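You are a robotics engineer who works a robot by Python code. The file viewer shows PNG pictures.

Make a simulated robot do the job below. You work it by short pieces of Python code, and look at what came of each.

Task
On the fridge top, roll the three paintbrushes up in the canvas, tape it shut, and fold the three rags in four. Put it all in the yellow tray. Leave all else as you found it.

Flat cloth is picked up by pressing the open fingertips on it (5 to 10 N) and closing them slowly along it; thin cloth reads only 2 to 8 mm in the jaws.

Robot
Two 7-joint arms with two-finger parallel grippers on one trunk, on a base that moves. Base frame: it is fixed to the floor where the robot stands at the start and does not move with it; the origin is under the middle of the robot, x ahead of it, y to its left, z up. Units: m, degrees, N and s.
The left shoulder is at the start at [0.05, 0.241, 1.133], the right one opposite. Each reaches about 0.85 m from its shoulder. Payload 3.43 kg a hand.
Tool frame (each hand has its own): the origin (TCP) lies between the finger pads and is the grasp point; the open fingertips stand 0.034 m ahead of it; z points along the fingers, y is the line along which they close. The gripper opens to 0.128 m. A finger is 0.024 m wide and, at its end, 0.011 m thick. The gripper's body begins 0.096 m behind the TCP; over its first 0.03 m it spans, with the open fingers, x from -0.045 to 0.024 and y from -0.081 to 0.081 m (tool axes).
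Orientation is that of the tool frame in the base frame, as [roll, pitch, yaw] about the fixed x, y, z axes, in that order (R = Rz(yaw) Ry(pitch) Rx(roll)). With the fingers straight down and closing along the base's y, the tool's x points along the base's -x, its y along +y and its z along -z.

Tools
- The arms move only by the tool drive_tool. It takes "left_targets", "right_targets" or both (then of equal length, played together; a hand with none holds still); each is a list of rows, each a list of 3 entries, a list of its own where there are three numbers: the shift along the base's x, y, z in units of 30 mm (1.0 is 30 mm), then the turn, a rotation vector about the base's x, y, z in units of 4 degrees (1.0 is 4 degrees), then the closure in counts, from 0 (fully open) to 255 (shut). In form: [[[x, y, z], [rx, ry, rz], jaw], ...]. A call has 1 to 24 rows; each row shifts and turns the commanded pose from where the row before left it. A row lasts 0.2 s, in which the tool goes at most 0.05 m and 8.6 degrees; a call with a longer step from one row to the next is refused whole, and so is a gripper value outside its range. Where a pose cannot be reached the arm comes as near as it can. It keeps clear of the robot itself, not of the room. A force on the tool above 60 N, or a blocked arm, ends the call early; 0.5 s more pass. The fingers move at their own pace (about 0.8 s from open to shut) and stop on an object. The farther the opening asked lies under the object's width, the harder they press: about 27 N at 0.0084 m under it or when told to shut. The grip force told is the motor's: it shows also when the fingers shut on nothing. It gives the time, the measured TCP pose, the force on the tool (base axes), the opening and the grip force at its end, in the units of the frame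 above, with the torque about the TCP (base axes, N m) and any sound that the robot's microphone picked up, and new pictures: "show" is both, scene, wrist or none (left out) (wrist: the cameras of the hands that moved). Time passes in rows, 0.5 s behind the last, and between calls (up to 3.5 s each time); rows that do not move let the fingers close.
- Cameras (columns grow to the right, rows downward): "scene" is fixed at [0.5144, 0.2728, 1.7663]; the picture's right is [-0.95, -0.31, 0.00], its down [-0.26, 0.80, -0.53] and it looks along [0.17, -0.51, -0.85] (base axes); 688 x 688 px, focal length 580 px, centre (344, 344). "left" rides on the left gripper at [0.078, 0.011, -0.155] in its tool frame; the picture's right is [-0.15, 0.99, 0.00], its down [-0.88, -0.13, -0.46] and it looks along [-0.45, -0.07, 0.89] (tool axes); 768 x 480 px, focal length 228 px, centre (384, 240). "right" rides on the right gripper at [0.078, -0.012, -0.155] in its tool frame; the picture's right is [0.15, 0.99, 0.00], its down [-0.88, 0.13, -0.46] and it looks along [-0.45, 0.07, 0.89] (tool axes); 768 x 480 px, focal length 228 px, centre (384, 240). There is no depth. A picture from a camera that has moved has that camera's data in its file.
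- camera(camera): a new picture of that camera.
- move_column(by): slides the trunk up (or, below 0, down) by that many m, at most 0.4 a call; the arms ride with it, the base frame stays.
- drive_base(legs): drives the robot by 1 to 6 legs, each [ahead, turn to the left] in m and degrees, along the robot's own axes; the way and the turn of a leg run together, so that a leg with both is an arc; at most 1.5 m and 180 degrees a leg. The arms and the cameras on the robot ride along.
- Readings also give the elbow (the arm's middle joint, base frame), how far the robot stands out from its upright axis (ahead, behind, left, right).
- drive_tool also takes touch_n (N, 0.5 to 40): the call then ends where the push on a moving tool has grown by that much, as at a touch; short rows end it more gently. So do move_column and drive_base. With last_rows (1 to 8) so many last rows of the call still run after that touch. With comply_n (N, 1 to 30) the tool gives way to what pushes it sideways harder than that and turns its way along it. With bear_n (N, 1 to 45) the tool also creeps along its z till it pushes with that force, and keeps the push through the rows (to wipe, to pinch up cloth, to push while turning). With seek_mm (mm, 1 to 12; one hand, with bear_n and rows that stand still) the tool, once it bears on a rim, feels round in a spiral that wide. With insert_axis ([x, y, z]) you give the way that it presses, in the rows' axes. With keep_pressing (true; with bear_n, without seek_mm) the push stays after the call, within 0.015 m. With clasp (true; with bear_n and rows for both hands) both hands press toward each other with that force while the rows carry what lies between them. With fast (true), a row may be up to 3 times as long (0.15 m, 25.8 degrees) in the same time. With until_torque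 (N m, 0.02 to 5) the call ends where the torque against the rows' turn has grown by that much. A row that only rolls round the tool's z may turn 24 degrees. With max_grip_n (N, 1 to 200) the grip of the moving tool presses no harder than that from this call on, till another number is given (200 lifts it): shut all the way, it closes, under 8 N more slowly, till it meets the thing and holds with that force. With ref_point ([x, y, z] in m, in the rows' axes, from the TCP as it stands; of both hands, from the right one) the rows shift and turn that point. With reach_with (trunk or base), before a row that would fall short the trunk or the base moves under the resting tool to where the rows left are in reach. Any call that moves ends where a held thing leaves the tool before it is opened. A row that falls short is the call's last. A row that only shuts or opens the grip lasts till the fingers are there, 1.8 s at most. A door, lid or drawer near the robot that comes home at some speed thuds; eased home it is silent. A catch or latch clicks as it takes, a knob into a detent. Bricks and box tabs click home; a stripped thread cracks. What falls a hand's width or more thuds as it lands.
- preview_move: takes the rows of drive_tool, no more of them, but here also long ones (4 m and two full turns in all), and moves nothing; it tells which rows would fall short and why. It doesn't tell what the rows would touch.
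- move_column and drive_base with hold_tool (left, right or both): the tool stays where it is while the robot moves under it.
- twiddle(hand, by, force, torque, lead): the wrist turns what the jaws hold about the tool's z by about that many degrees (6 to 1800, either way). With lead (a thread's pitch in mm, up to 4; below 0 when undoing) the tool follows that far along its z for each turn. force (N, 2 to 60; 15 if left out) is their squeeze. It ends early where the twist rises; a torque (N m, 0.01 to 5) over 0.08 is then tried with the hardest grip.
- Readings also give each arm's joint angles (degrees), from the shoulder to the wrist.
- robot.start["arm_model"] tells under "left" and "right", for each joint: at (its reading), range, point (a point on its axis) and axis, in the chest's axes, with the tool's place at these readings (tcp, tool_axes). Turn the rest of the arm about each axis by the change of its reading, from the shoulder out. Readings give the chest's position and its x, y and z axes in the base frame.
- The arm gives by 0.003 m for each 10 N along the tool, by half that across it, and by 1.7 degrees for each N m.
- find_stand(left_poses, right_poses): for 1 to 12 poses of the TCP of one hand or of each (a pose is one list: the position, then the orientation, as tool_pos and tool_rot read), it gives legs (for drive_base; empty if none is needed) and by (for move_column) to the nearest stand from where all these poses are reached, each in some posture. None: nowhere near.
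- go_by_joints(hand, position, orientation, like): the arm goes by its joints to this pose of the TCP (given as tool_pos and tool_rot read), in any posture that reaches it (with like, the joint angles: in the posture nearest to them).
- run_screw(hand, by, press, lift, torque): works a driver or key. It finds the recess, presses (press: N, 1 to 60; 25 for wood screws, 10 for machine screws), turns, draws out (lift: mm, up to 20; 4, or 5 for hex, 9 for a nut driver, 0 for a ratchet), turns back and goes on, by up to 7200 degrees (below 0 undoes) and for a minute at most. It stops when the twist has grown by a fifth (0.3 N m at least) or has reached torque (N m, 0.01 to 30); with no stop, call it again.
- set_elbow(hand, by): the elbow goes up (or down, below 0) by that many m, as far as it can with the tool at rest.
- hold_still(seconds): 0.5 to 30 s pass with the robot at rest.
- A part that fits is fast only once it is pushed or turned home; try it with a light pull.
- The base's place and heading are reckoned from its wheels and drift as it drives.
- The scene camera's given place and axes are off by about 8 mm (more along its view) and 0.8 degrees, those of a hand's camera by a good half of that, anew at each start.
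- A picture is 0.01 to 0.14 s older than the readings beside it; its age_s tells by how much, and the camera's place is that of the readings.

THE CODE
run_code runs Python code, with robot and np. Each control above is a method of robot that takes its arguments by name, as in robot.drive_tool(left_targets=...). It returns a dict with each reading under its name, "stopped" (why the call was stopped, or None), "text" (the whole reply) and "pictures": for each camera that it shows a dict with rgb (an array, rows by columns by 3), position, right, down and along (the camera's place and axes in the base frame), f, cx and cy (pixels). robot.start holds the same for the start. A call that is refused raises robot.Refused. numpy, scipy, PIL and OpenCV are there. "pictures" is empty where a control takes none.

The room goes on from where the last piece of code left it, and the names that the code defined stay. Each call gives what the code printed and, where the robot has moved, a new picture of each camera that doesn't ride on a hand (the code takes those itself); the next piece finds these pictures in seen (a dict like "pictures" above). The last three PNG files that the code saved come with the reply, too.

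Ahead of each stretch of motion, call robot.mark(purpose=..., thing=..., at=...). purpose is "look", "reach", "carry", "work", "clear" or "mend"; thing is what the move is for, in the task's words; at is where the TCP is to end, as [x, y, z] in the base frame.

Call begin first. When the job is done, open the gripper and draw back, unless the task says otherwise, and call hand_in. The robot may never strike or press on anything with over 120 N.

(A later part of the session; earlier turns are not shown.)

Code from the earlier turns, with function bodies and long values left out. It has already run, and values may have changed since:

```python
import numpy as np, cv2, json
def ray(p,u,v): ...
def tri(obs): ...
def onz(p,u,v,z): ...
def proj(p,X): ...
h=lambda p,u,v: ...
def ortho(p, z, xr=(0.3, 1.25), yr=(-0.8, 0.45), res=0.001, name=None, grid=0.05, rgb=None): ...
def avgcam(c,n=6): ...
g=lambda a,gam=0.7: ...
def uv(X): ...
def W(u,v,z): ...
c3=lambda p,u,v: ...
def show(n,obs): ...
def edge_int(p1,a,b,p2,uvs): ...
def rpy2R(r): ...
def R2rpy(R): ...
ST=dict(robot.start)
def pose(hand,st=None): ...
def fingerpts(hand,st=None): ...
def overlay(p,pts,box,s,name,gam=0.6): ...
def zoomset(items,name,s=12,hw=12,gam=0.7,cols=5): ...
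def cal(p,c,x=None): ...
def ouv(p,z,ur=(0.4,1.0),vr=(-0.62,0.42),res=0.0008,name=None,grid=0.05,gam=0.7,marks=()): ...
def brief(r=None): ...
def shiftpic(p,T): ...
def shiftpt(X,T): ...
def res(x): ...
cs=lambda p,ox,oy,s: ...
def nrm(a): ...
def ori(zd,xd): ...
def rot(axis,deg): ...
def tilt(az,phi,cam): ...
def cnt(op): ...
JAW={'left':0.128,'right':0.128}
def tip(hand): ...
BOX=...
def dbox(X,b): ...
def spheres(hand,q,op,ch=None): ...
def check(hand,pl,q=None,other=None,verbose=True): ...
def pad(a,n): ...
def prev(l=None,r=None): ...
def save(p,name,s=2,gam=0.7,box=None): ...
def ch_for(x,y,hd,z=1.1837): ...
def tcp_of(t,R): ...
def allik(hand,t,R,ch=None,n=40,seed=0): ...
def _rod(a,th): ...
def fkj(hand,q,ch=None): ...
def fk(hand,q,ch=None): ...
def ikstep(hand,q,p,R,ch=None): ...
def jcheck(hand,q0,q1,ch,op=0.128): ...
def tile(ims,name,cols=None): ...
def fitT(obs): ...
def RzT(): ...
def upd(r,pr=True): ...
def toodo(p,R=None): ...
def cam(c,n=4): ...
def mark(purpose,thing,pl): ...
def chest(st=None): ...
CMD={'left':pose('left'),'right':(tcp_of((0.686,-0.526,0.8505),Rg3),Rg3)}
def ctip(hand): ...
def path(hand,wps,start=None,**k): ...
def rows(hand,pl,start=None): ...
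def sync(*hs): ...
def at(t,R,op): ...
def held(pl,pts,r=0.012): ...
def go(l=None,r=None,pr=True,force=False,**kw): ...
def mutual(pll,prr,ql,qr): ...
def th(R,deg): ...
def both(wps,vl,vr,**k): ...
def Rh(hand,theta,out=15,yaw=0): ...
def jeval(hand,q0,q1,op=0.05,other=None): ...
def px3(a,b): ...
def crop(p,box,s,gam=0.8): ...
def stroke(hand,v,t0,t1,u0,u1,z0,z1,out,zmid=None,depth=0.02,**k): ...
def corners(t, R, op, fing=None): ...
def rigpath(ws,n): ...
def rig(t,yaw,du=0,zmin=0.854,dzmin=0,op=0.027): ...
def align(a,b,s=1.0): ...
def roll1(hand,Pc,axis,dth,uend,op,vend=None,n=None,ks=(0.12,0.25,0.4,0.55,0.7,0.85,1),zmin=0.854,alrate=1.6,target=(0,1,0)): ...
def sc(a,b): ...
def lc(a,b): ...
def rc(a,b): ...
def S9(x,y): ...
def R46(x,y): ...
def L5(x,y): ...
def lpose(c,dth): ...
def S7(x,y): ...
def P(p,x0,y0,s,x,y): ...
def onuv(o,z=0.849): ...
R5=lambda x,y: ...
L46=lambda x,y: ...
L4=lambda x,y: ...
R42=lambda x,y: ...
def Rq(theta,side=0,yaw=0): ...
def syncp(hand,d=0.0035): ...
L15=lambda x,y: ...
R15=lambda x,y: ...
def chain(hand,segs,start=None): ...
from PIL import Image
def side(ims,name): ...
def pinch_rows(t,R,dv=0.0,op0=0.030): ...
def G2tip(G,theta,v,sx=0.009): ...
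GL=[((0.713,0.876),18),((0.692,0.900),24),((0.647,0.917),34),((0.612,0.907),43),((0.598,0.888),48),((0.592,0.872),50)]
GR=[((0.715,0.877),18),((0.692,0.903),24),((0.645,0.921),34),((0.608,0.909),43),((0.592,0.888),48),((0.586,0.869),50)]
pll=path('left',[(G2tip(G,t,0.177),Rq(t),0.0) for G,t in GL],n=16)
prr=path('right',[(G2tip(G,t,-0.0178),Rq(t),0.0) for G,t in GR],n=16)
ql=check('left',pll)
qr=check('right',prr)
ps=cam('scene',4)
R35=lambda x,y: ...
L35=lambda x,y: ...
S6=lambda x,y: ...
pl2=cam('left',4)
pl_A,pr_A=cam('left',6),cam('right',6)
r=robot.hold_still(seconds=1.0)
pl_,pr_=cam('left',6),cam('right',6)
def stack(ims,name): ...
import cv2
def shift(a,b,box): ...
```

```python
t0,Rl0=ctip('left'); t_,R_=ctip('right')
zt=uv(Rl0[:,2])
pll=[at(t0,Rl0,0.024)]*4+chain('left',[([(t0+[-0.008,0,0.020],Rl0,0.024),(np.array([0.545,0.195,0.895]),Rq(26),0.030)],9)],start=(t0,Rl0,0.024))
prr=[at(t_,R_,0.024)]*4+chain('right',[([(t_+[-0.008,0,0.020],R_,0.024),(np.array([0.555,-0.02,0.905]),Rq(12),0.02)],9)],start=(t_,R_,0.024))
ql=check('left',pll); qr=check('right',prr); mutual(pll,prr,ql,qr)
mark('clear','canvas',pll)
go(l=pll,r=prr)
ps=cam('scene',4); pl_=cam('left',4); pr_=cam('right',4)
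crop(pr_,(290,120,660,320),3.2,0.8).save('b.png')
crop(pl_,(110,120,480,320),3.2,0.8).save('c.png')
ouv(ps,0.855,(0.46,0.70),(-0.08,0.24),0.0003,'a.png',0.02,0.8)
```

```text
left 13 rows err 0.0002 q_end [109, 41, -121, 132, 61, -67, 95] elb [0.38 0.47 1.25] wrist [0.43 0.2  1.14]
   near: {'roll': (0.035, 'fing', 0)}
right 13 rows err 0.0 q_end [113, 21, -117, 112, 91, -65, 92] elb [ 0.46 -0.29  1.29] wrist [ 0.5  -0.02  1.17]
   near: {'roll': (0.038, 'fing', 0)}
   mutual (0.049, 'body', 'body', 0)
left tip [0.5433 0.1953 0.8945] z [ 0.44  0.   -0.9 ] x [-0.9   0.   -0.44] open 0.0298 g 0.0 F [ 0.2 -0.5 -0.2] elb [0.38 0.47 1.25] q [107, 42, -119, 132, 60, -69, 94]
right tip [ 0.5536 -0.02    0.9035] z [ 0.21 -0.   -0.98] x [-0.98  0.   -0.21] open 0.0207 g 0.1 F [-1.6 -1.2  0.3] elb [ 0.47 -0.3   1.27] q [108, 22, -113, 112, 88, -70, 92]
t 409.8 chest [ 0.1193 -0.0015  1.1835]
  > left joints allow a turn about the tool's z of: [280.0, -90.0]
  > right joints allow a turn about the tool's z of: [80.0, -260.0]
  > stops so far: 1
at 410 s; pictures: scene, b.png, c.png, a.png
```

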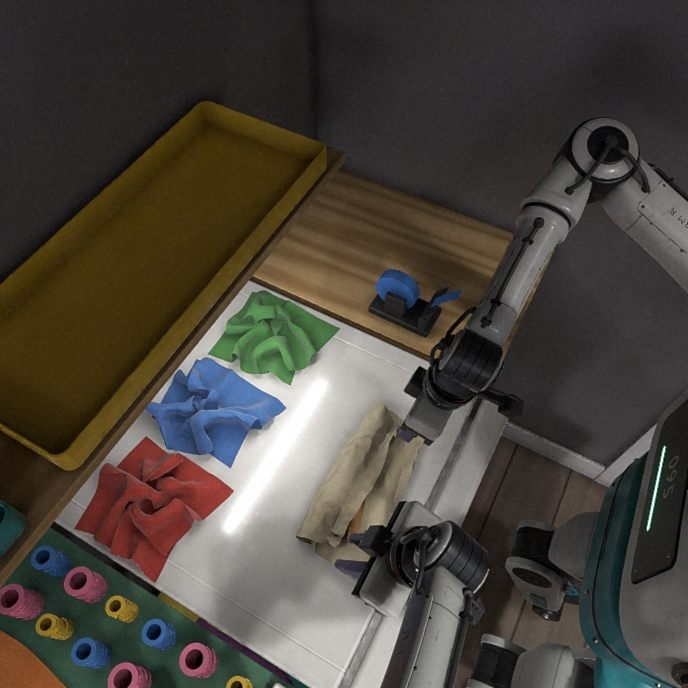

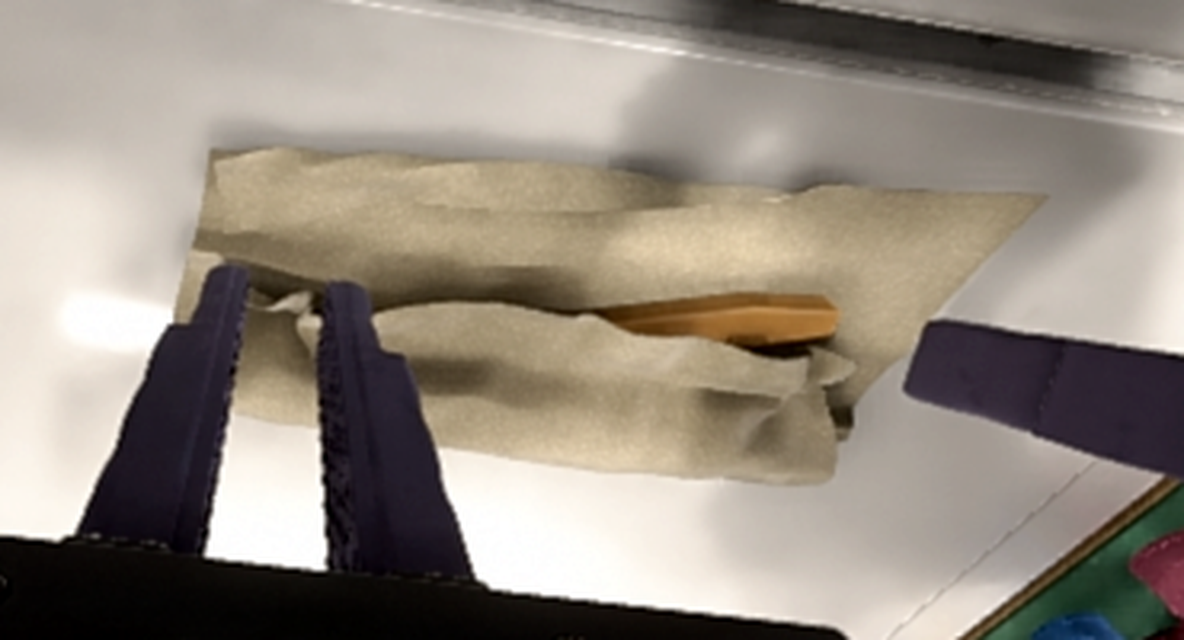

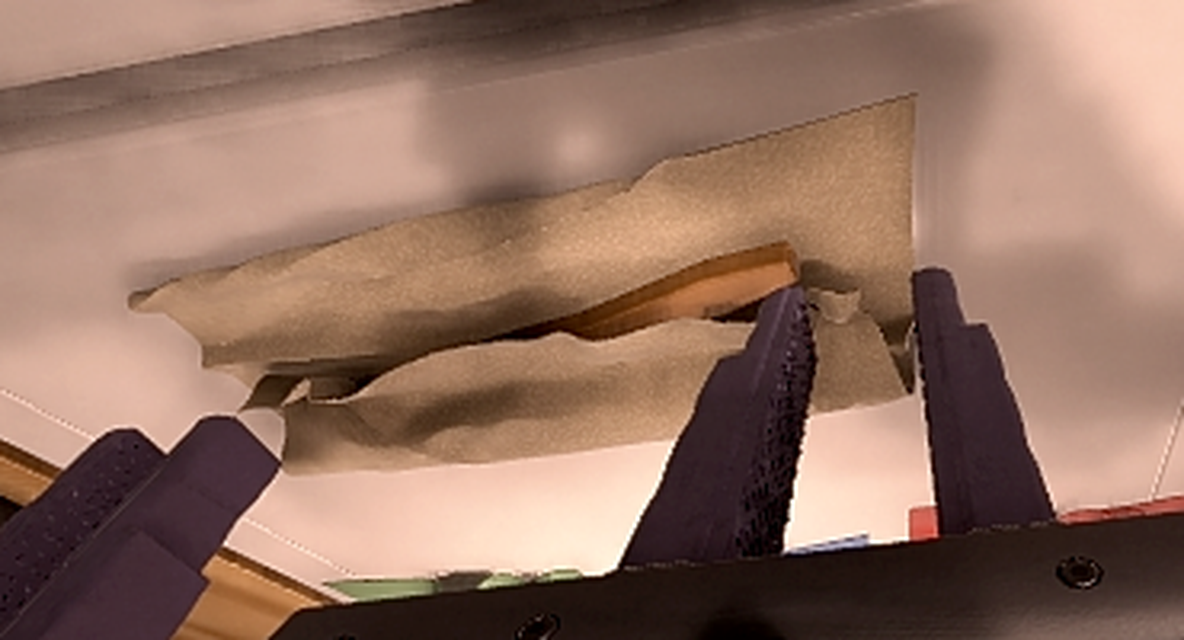

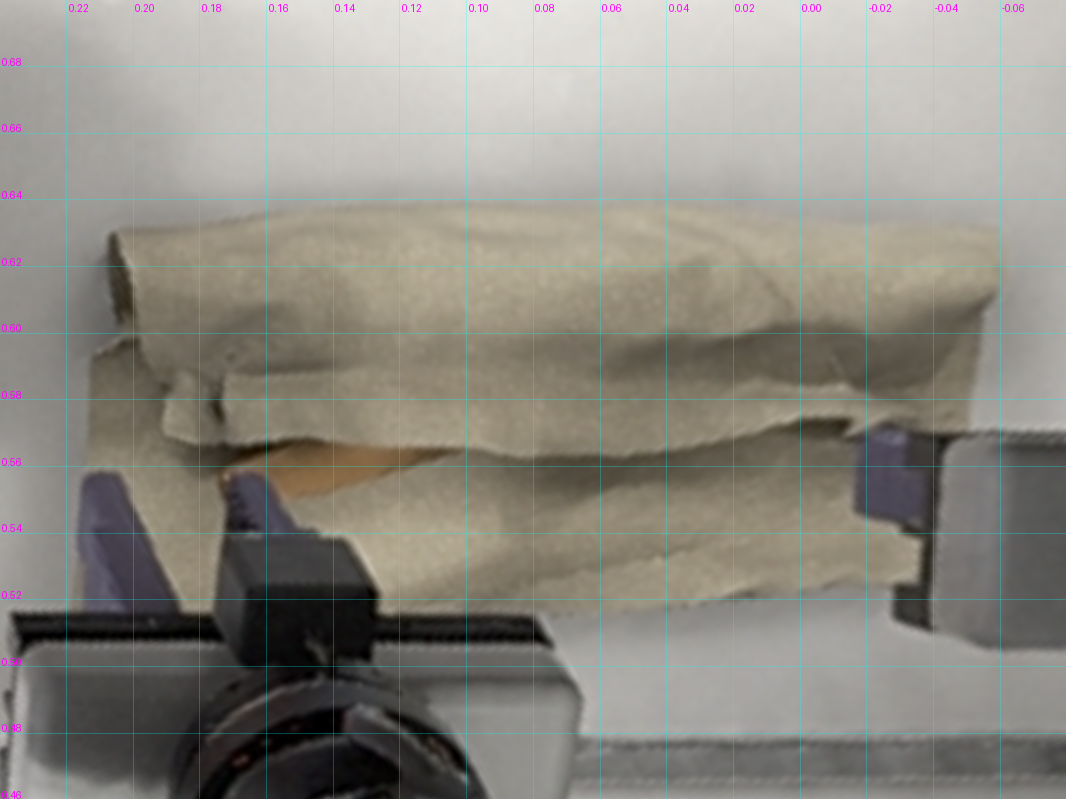

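```python
L32=lambda x,y:P(pl_,110,120,3.2,x,y); R32=lambda x,y:P(pr_,290,120,3.2,x,y)
show('NL',[L32(917,93),R32(1048,196)])
show('hem start',[L32(665,160),R32(830,186)])
show('hem kink',[L32(630,190),R32(780,200)])
show('NR fold',[L32(130,298),R32(210,150)])
show('NR ridge',[L32(203,362),R32(192,247)])
show('narrow end top',[L32(795,262),R32(835,315)])
ouv(pr_,0.853,(0.48,0.62),(-0.08,0.24),0.0003,'a.png',0.02,0.8)
ouv(pl_,0.853,(0.48,0.62),(-0.08,0.24),0.0003,'b.png',0.02,0.8)
```

```text
NL [0.5385 0.1223 0.8448] uv [0.5072 0.2184 0.8448] [0.0001, 0.0001]
hem start [0.5296 0.0475 0.8514] uv [0.5121 0.1432 0.8514] [0.0007, 0.0007]
hem kink [0.5336 0.0331 0.853 ] uv [0.5186 0.1298 0.853 ] [0.0002, 0.0002]
NR fold [ 0.5137 -0.1453  0.8502] uv [ 0.5316 -0.0493  0.8502] [0.0001, 0.0001]
NR ridge [ 0.5459 -0.1553  0.8513] uv [ 0.5651 -0.0532  0.8513] [0.0006, 0.0006]
narrow end top [0.5776 0.0674 0.8535] uv [0.5556 0.1715 0.8535] [0.0002, 0.0002]
at 410 s; pictures: a.png, b.png
```

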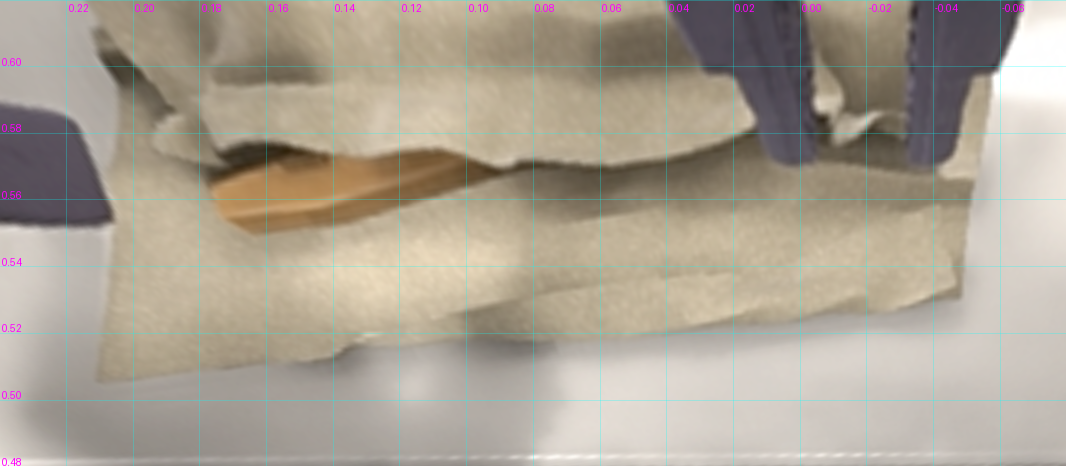

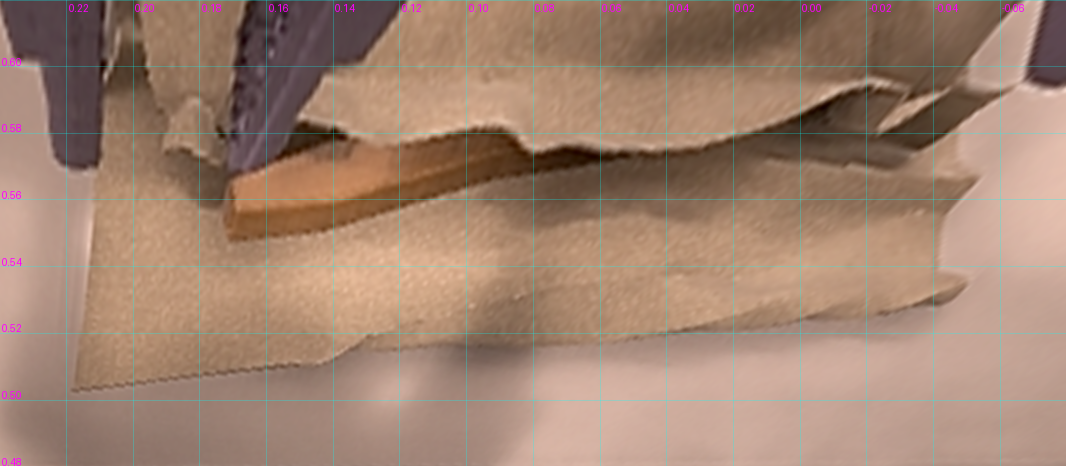

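```python
import inspect
ps=cam('scene',3); pl_=cam('left',3); pr_=cam('right',3)
print(tip('left'),tip('right'))
print(ctip('left')[0],ctip('right')[0])
save(ps,'s.png',1.5,1.0)
save(pl_,'l.png',1.5,1.0)
save(pr_,'r.png',1.5,1.0)
```

```text
(array([0.54328449, 0.195253  , 0.89454105]), array([[-0.8830889 ,  0.18537112,  0.43103543],
       [ 0.16728637,  0.98266733, -0.07987606],
       [-0.43837115,  0.00156869, -0.89879268]])) (array([ 0.55360806, -0.02004269,  0.9035309 ]), array([[-0.96204081,  0.18339891,  0.20209485],
       [ 0.1787661 ,  0.98303264, -0.0411036 ],
       [-0.20620419, -0.00341563, -0.97850302]]))
[0.545 0.195 0.895] [ 0.555 -0.02   0.905]
at 410 s; pictures: s.png, l.png, r.png
```

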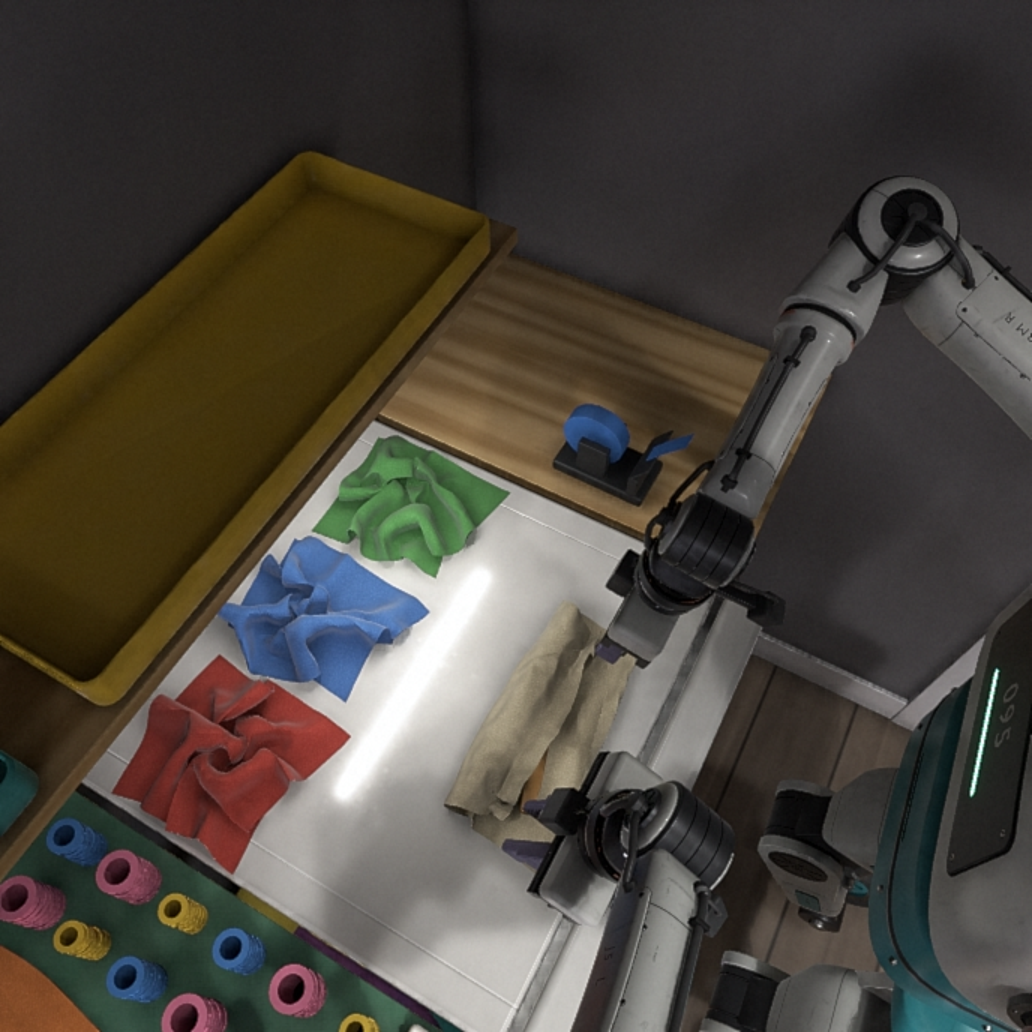

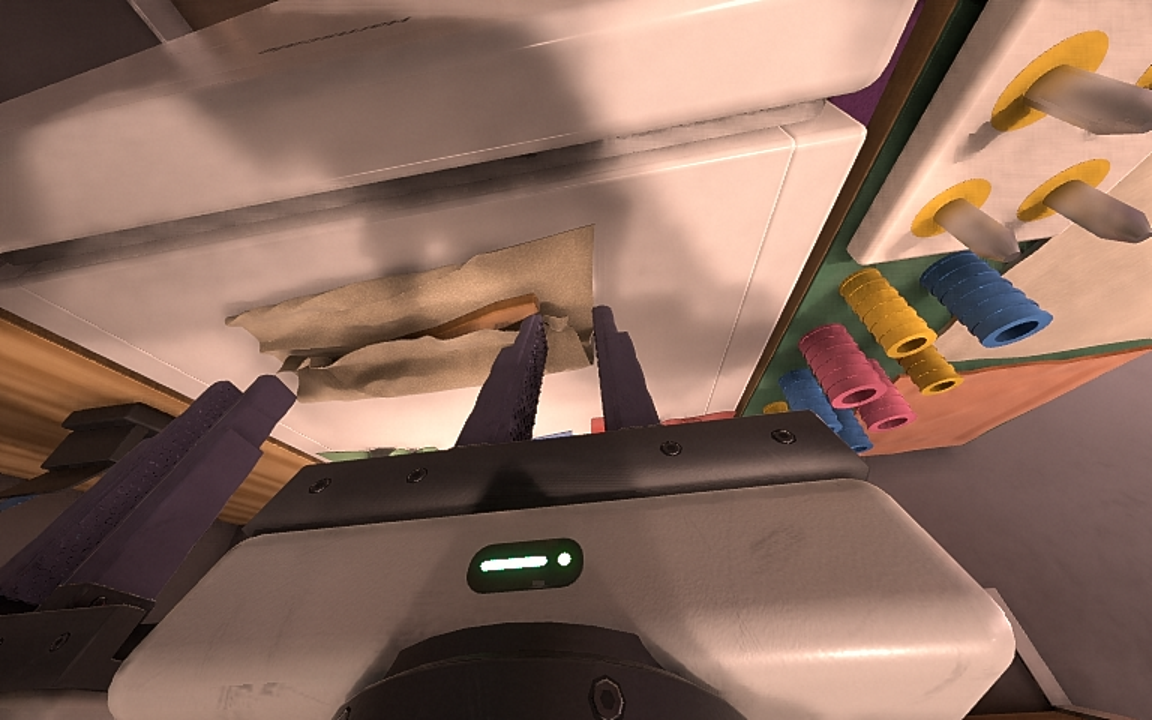

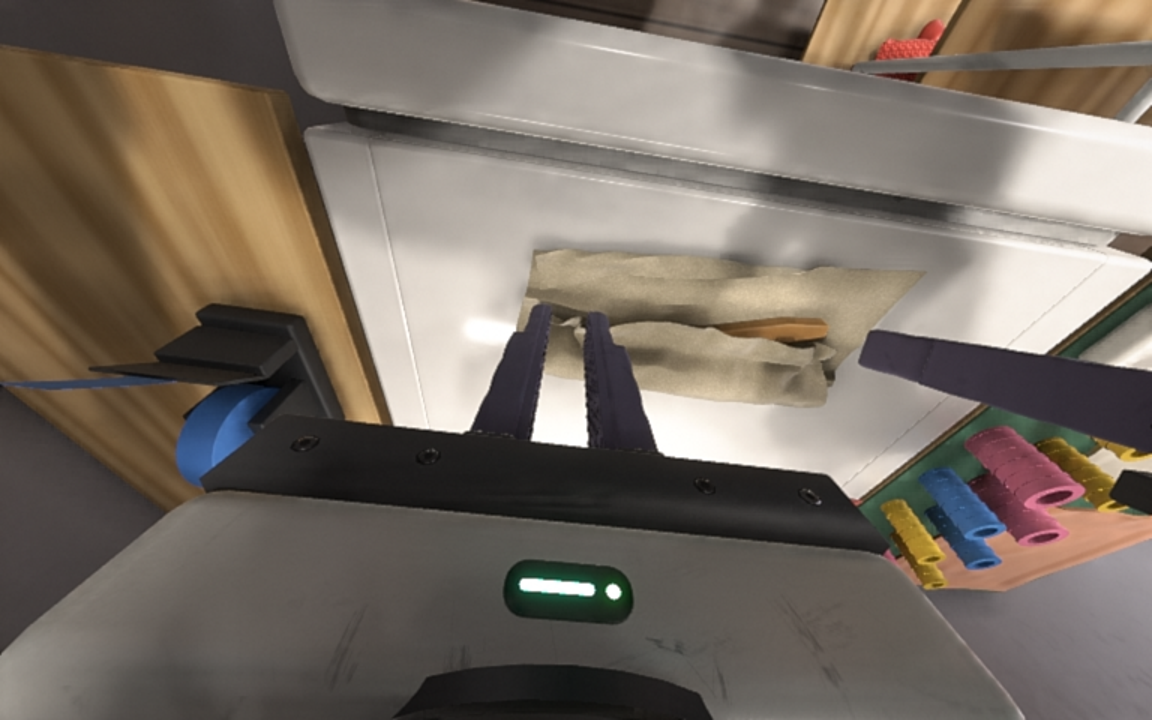

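```python
import dis
a=ouv(pr_,0.851,(0.47,0.67),(-0.09,0.25),0.0003,None,0.02,0.8)
b=ouv(pl_,0.851,(0.47,0.67),(-0.09,0.25),0.0003,None,0.02,0.8)
c=ouv(ps,0.849,(0.47,0.67),(-0.09,0.25),0.0003,None,0.02,0.8)
print(type(a))
stack([a,b],'ab.png')
stack([c],'c.png')
print(pinch_rows(np.array([0.52,0.19,0.853]),Rq(26))[:20].__len__())
for w in pinch_rows(np.array([0.52,0.19,0.853]),Rq(26)): print(np.round(w[0],4),w[2])
print(G2tip((0.52,0.86),26,0.19),G2tip((0.52,0.86),0,0.19),G2tip((0.52,0.86),-18,0.19))
print(BOX)
```

```text
<class 'PIL.Image.Image'>
11
[0.5313 0.0948 0.8836] 0.03
[0.5313 0.0948 0.8836] 0.03
[0.5313 0.0948 0.8836] 0.03
[0.5313 0.0948 0.8836] 0.025199999999999997
[0.5313 0.0948 0.8836] 0.0204
[0.5313 0.0948 0.8836] 0.0156
[0.5313 0.0948 0.8836] 0.010799999999999999
[0.5313 0.0948 0.8836] 0.006
[0.5313 0.0948 0.8836] 0
[0.5313 0.0948 0.8836] 0
[0.5313 0.0948 0.8836] 0
[0.530281   0.19       0.85945137] [0.529 0.19  0.855] [0.52701442 0.19       0.85246356]
{'shelf': ([0.8, -0.26, 1.155], [1.1, 1.0, 1.177]), 'traywall': ([0.811, -0.222, 1.17], [0.82, 0.325, 1.22]), 'wall': ([-1, -1, 0], [2, -0.557, 3]), 'back': ([1.025, -1, 0], [2, 2, 3]), 'fridge': ([0.41, -0.19, 0], [1.1, 0.37, 0.846]), 'side': ([0.465, -0.56, 0.8], [1.1, -0.19, 0.843]), 'disp': ([0.65, -0.295, 0.8], [0.74, -0.22, 0.95]), 'tape': ([0.575, -0.295, 0.8], [0.65, -0.22, 0.97]), 'pegs': ([0.17, 0.385, 0], [1.0, 0.6, 0.915]), 'teal': ([0.81, 0.38, 1.17], [1.03, 0.8, 1.28]), 'rags': ([0.755, -0.175, 0.8], [1.0, 0.37, 0.892]), 'roll': ([0.59, -0.06, 0.8], [0.665, 0.22, 0.885])}
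at 410 s; pictures: ab.png, c.png
```

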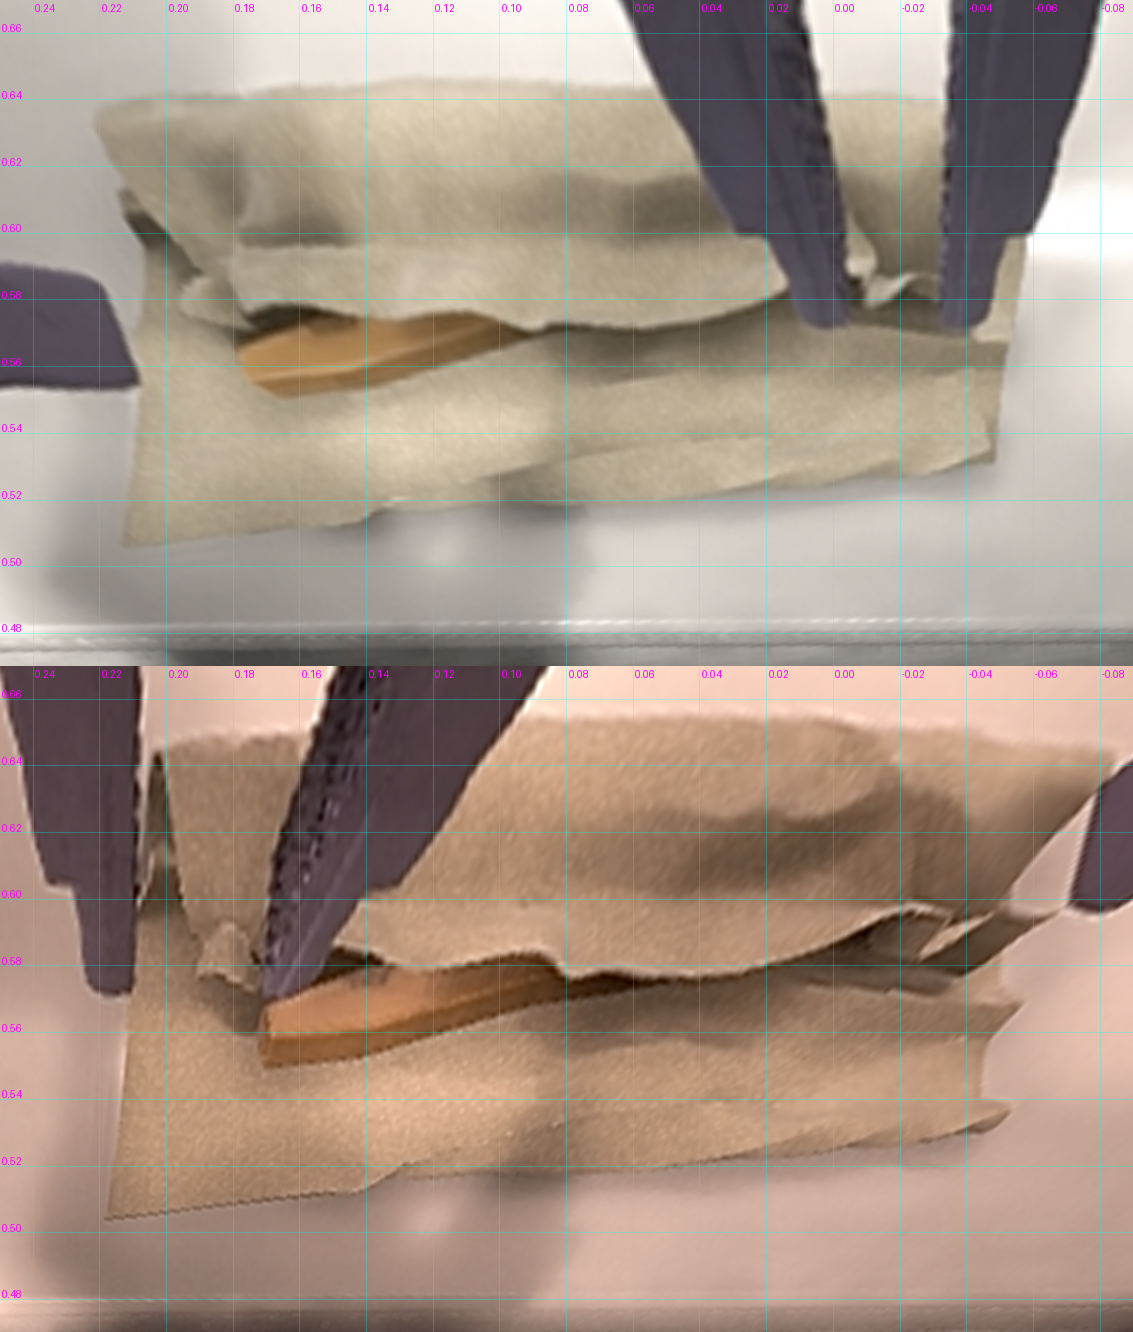

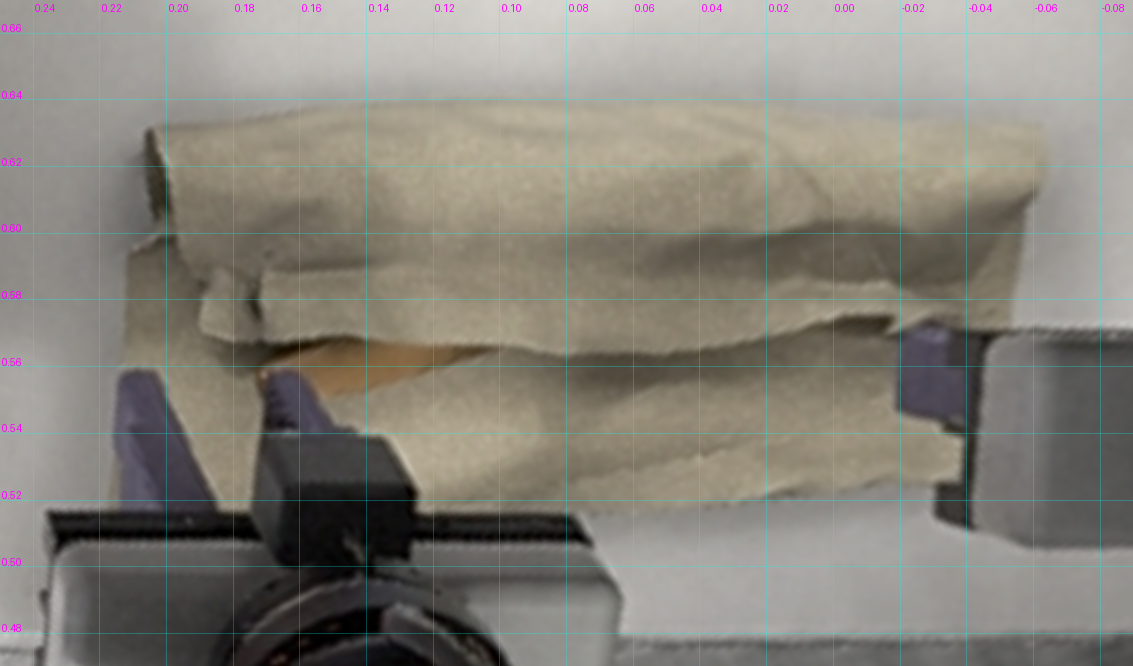

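```python
print(np.round(corners(np.array([0.526,0.192,0.853]),Rq(26),0.03),4))
print(np.round(corners(np.array([0.526,0.192,0.853]),Rq(26,-28),0.0),4))
print(JAW,CMD)
for k in ['left','right']: print(ST[k] if k in ST else None)
print([k for k in ST.keys()])
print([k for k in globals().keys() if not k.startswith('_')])
```

```text
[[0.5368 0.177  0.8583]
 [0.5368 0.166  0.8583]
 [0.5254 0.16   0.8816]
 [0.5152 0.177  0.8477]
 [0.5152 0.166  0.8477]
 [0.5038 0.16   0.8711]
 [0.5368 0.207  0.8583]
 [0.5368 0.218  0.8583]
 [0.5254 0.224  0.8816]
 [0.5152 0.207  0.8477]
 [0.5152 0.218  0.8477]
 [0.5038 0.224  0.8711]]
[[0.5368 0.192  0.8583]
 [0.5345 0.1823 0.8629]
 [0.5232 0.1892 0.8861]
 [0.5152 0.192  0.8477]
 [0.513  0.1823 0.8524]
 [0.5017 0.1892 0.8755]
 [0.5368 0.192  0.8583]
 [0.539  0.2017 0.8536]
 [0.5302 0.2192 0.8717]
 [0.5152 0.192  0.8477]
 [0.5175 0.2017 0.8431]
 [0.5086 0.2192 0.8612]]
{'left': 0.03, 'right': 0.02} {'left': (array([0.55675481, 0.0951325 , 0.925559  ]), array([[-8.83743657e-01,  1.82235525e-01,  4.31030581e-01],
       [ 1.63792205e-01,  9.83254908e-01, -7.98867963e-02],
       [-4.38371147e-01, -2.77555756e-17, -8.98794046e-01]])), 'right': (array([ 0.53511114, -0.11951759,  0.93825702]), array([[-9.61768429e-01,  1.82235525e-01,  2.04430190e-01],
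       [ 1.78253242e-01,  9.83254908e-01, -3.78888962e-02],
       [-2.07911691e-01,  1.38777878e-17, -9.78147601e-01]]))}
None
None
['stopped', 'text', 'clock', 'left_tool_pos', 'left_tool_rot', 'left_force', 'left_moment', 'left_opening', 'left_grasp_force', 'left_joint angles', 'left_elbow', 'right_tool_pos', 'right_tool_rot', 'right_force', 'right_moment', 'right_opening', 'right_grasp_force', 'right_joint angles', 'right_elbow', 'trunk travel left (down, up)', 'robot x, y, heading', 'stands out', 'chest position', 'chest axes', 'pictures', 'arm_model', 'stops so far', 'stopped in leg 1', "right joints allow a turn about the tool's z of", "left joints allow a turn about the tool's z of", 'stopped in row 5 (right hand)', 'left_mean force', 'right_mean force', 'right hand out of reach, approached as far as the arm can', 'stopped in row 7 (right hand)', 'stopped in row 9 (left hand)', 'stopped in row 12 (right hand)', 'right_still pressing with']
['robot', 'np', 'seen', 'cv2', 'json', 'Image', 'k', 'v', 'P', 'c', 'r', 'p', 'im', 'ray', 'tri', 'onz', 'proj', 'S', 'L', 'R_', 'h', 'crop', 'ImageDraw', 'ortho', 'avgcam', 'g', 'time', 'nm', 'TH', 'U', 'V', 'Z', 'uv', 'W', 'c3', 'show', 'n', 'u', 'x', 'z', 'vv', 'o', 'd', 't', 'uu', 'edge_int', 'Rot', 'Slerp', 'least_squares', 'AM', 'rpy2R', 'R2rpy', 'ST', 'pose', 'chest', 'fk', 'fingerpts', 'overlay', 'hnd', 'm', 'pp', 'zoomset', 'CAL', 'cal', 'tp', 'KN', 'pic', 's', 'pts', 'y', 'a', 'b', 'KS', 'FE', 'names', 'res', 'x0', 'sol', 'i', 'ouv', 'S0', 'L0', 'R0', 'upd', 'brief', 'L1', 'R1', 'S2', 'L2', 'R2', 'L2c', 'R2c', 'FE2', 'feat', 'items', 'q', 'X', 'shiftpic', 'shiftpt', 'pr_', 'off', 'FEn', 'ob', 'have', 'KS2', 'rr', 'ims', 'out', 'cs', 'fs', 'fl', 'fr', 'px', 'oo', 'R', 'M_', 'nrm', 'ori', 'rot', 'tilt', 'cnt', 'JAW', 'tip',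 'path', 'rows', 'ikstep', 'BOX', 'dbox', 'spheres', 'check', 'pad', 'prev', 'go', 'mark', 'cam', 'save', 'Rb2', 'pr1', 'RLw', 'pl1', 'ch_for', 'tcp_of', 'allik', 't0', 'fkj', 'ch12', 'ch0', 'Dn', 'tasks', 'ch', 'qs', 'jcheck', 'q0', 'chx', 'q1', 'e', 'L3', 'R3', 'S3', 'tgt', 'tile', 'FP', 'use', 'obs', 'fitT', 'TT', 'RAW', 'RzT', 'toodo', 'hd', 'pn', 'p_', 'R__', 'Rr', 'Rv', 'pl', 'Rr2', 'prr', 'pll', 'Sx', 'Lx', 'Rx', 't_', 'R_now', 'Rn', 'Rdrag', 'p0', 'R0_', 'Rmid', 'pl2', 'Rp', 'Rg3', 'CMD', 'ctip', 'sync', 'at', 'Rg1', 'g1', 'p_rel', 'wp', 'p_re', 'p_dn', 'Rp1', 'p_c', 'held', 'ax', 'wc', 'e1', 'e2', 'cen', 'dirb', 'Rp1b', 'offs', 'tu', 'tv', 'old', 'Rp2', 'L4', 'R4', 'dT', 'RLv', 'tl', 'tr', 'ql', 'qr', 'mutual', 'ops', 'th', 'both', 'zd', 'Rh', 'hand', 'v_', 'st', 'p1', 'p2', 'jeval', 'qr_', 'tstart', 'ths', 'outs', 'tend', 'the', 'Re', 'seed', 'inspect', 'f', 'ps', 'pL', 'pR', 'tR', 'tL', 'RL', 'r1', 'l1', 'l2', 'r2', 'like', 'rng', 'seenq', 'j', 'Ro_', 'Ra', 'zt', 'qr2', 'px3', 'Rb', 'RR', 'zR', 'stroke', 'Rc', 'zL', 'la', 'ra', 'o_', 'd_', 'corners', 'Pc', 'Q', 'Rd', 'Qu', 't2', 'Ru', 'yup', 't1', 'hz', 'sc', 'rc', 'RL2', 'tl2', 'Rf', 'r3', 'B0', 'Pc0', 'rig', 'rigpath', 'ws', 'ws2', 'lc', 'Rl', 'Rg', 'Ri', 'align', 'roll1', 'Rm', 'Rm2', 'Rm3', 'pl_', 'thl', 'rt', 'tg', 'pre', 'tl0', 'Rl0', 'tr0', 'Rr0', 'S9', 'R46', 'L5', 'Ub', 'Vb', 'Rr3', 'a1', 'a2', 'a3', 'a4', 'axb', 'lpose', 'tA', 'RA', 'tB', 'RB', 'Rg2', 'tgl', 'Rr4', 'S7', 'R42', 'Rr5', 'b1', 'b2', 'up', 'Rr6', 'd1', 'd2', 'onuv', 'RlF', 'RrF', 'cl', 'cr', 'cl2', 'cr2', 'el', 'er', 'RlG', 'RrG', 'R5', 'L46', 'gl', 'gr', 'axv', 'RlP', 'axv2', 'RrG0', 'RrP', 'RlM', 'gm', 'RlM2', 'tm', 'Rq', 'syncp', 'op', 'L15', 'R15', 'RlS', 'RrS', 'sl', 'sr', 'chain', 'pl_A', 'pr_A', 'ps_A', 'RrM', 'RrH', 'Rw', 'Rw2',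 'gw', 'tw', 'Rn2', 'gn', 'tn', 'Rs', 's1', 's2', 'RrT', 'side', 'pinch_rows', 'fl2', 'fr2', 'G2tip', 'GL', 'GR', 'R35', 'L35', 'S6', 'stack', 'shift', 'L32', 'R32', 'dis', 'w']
at 410 s; pictures: none, as the robot has not moved
```

```python
tgL=np.array([0.5245,0.192,0.8595])
pll=path('left',[(np.array([0.528,0.193,0.875]),Rq(26),0.03),(tgL,Rq(26),0.03)],n=5)
ql=check('left',pll)
mark('reach','canvas',pll)
r=go(l=pll)
print(tip('left')[0])
pll=pinch_rows(np.array([0.5255,0.192,0.857]),Rq(26))
r=go(l=pll,bear_n=7)
print(tip('left')[0],ST['left_opening'],ST['left_force'])
syncp('left')
pl_=cam('left',3); pr_=cam('right',3)
side([crop(pl_,(280,110,480,270),4),crop(pr_,(500,130,700,290),4)],'a.png')
```

```text
left 5 rows err 0.0001 q_end [101, 41, -121, 134, 52, -70, 100] elb [0.39 0.47 1.22] wrist [0.41 0.19 1.1 ]
   near: {}
left tip [0.5228 0.1921 0.8585] z [ 0.44  0.   -0.9 ] x [-0.9   0.01 -0.44] open 0.0298 g 0.1 F [-0.5 -0.2  1.4] elb [0.39 0.47 1.23] q [103, 40, -122, 134, 52, -69, 101]
right tip [ 0.5535 -0.0201  0.9034] z [ 0.21 -0.   -0.98] x [-0.98  0.   -0.21] open 0.0207 g 0.0 F [-1.3 -1.5  0.5] elb [ 0.47 -0.3   1.27] q [109, 22, -113, 112, 88, -70, 92]
t 411.2 chest [ 0.1193 -0.0015  1.1813]
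  > left joints allow a turn about the tool's z of: [290.0, -130.0]
  > stops so far: 1
[0.52277553 0.19209503 0.85846725]
left tip [0.526  0.1918 0.8555] z [ 0.44 -0.   -0.9 ] x [-0.9   0.01 -0.44] open 0.0016 g 26.9 F [-1.4 -0.3  7.1] elb [0.39 0.47 1.22] q [102, 40, -122, 134, 51, -68, 101]
right tip [ 0.5532 -0.0202  0.9035] z [ 0.21 -0.   -0.98] x [-0.98  0.   -0.21] open 0.0207 g 0.1 F [-1.7 -1.4  0.9] elb [ 0.47 -0.3   1.27] q [109, 22, -113, 112, 88, -70, 92]
t 415.0 chest [ 0.1188 -0.0016  1.1813]
  > left joints allow a turn about the tool's z of: [290.0, -160.0]
  > stops so far: 1
[0.52601199 0.191839   0.85554585] 0.0016 [-1.4, 0.0, 7.1]
at 415 s; pictures: scene, a.png
```

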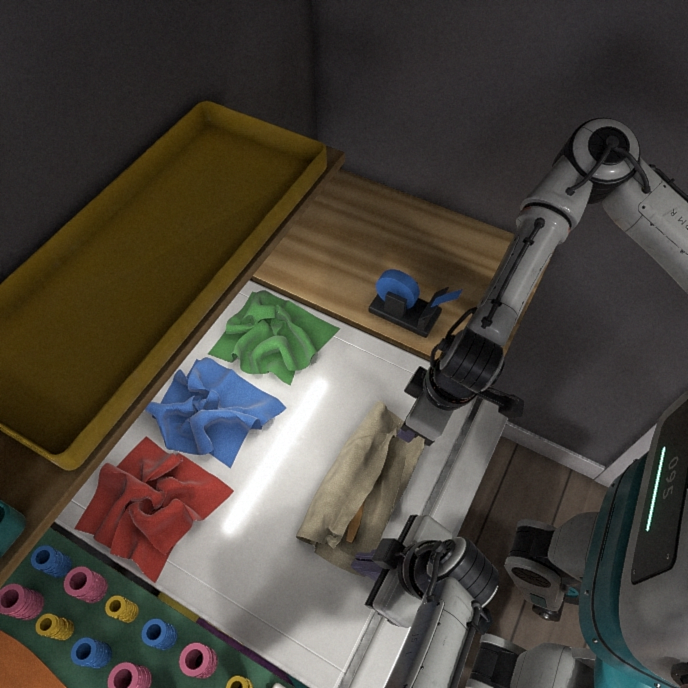

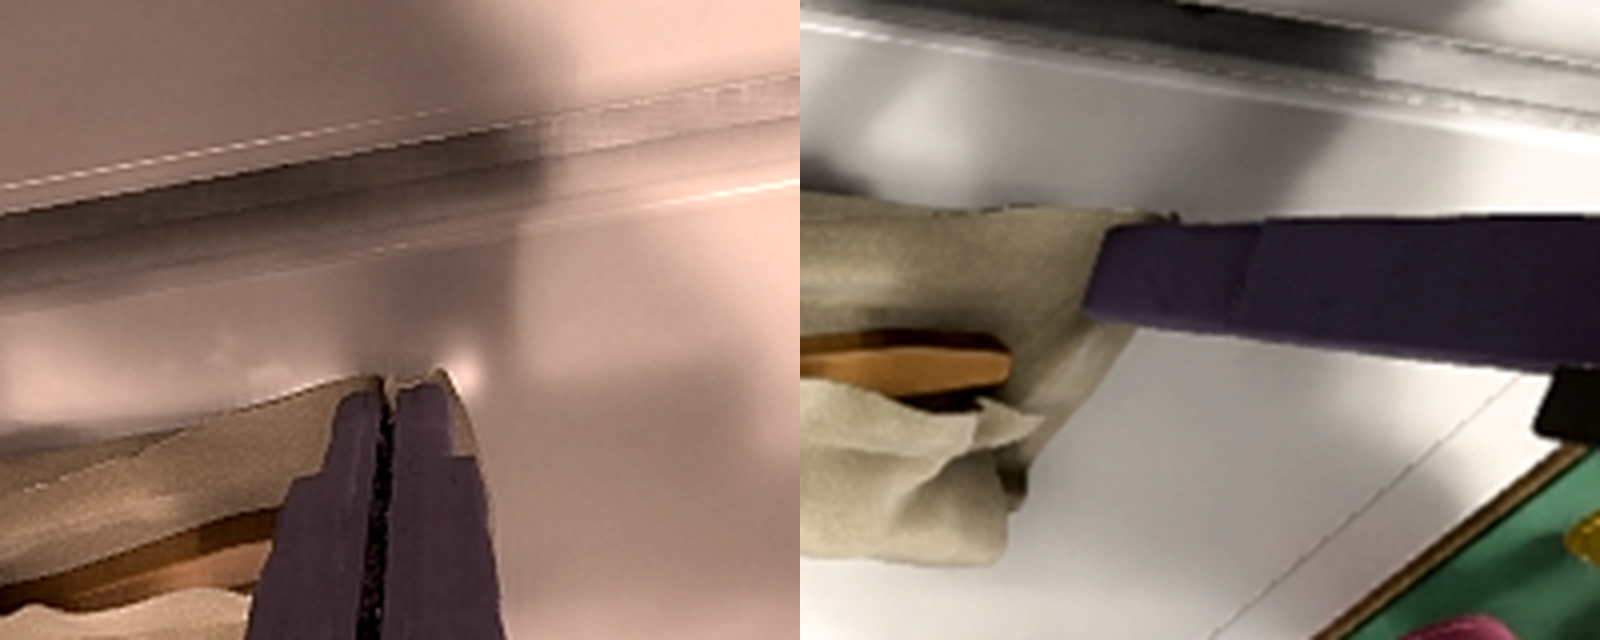

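```python
a=ouv(pr_,0.851,(0.47,0.67),(-0.09,0.25),0.0003,None,0.02,0.8)
b=ouv(pl_,0.851,(0.47,0.67),(-0.09,0.25),0.0003,None,0.02,0.8)
stack([a,b],'ab.png')
save(pl_,'l.png',5,0.9,box=(100,130,400,290))
```

```text
at 415 s; pictures: ab.png, l.png
```

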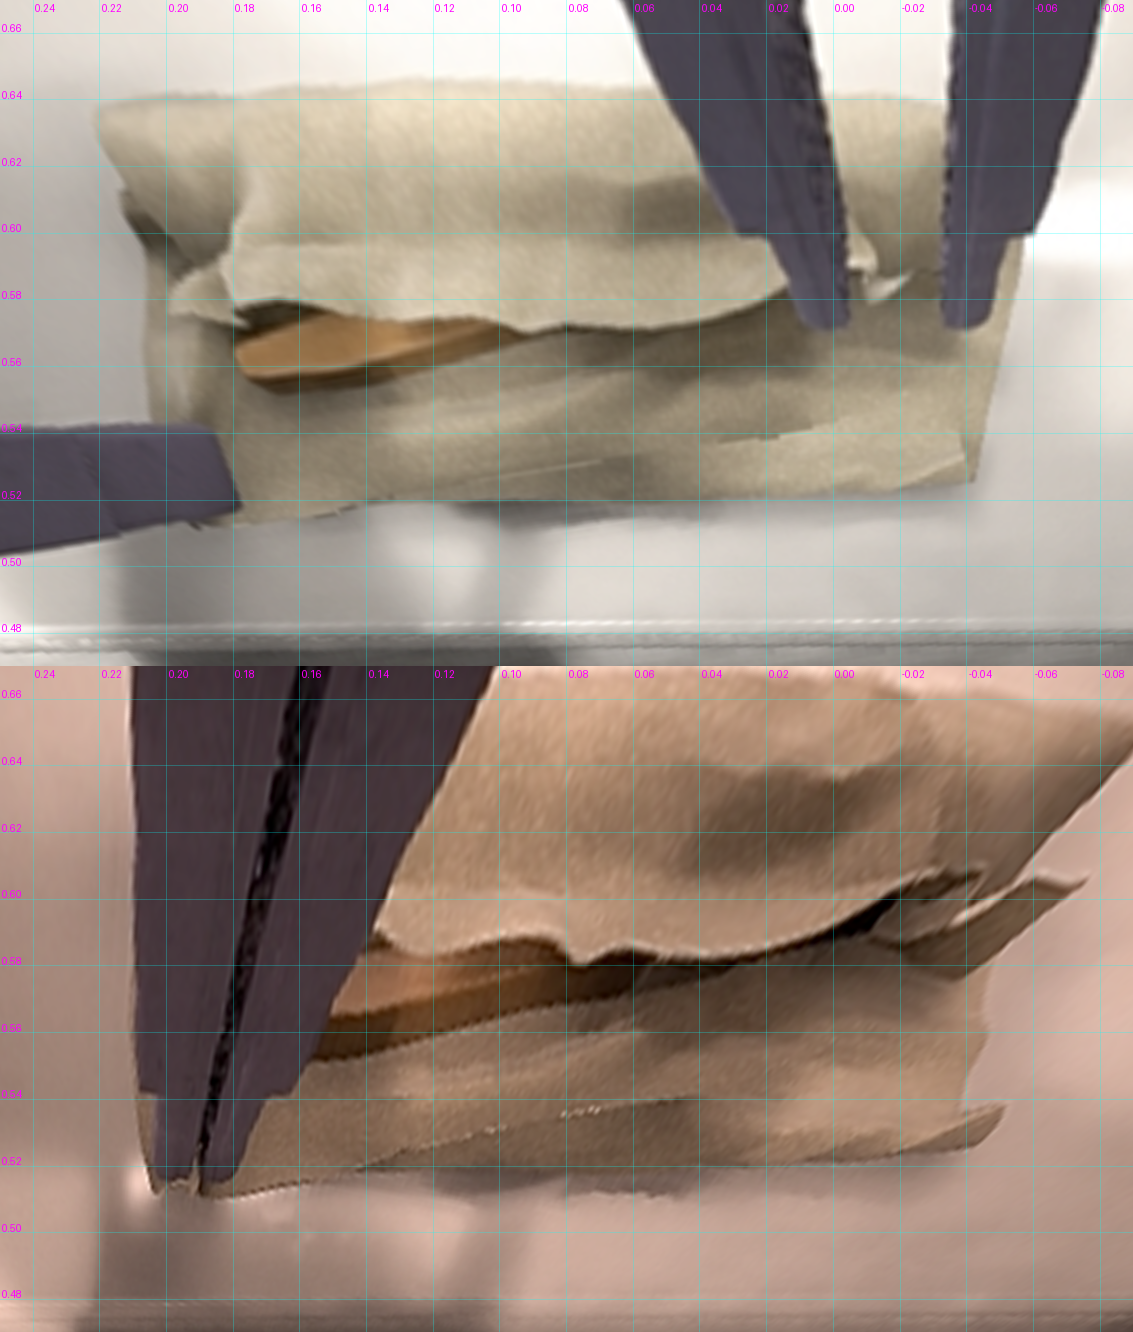

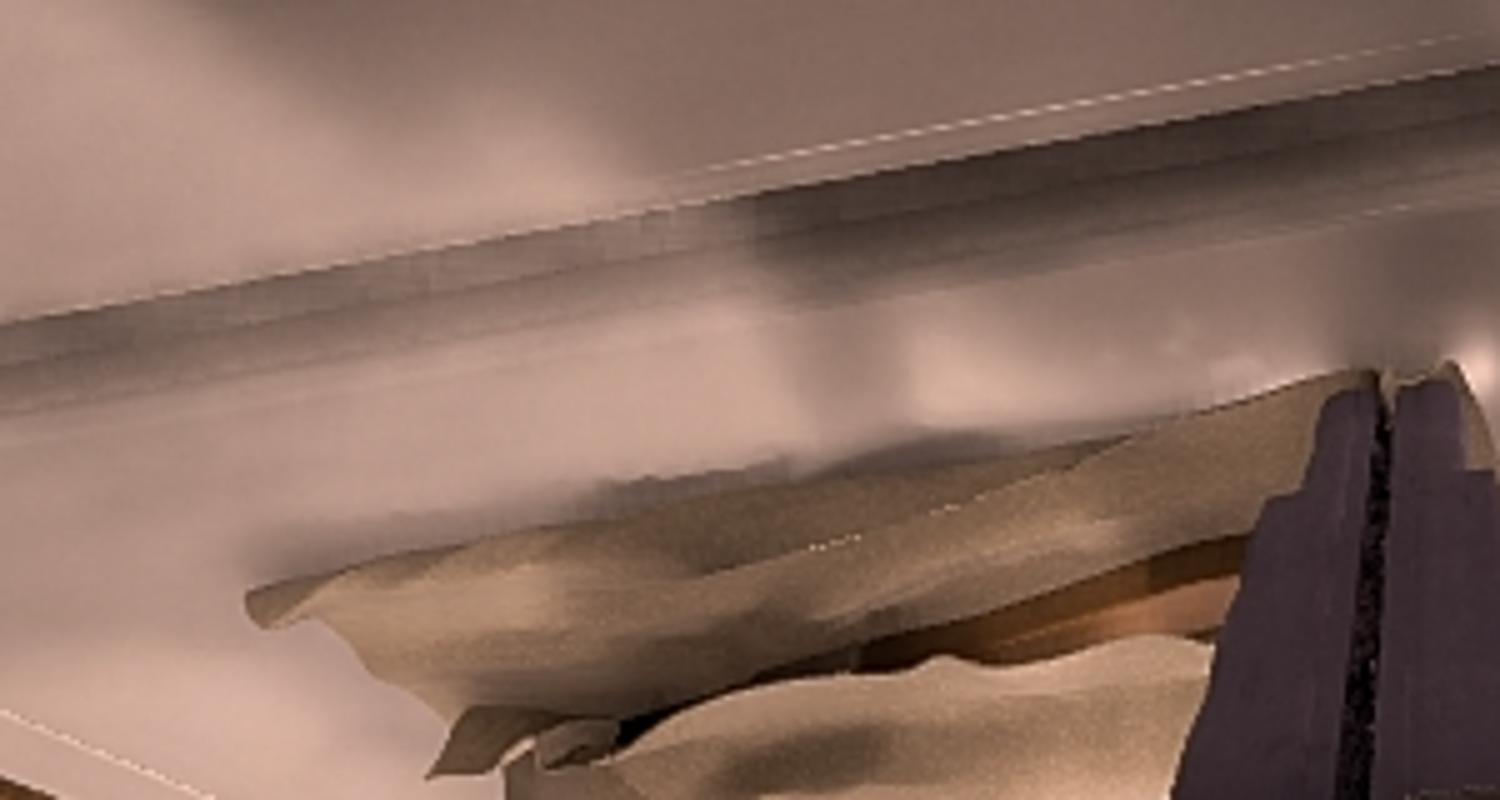

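```python
def Gtip(G,R,sx=0.009,sz=0.005):
    # pinched point G (uv) -> tip
    xu=uv(R[:,0]); zu=uv(R[:,2])
    return np.array(G)-sx*xu+sz*zu
print(Gtip((0.52,0.19,0.86),Rq(26)))
tl,Rl=tip('left'); G0=tl+0.009*uv(Rl[:,0])-0.005*uv(Rl[:,2]); print('G0',G0)
RlA=Rq(26,-27)
tlA=Gtip((0.498,0.197,0.8615),RlA); print(tlA, corners(tlA,RlA,0.002)[:,2].min())
RrA=Rq(8,15)
trA=np.array([0.537,0.108,0.880])
pll=path('left',[(Gtip((0.513,0.192,0.860),Rq(26,-5)),Rq(26,-5),0),(tlA,RlA,0)],n=9)
prr=path('right',[(np.array([0.548,0.02,0.897]),Rq(10,10),0.0),(trA,RrA,0.0)],n=9)
ql=check('left',pll); qr=check('right',prr); print(mutual(pll,prr,ql,qr))
```

```text
[0.5302812 0.19      0.8594516]
G0 [0.51572769 0.1919243  0.85602295]
[0.5080422 0.19473   0.8614416] 0.8512846187396237
left 9 rows err 0.0002 q_end [102, 69, -128, 134, 59, -33, 67] elb [0.26 0.55 1.2 ] wrist [0.4  0.32 1.08]
   near: {'fridge': (0.049, 'fing', 8)}
right 9 rows err 0.0001 q_end [100, 13, -108, 103, 87, -58, 94] elb [ 0.49 -0.25  1.23] wrist [0.5  0.04 1.14]
   near: {}
   mutual (0.059, 'body', 'body', 8)
None
at 415 s; pictures: none, as the robot has not moved
```

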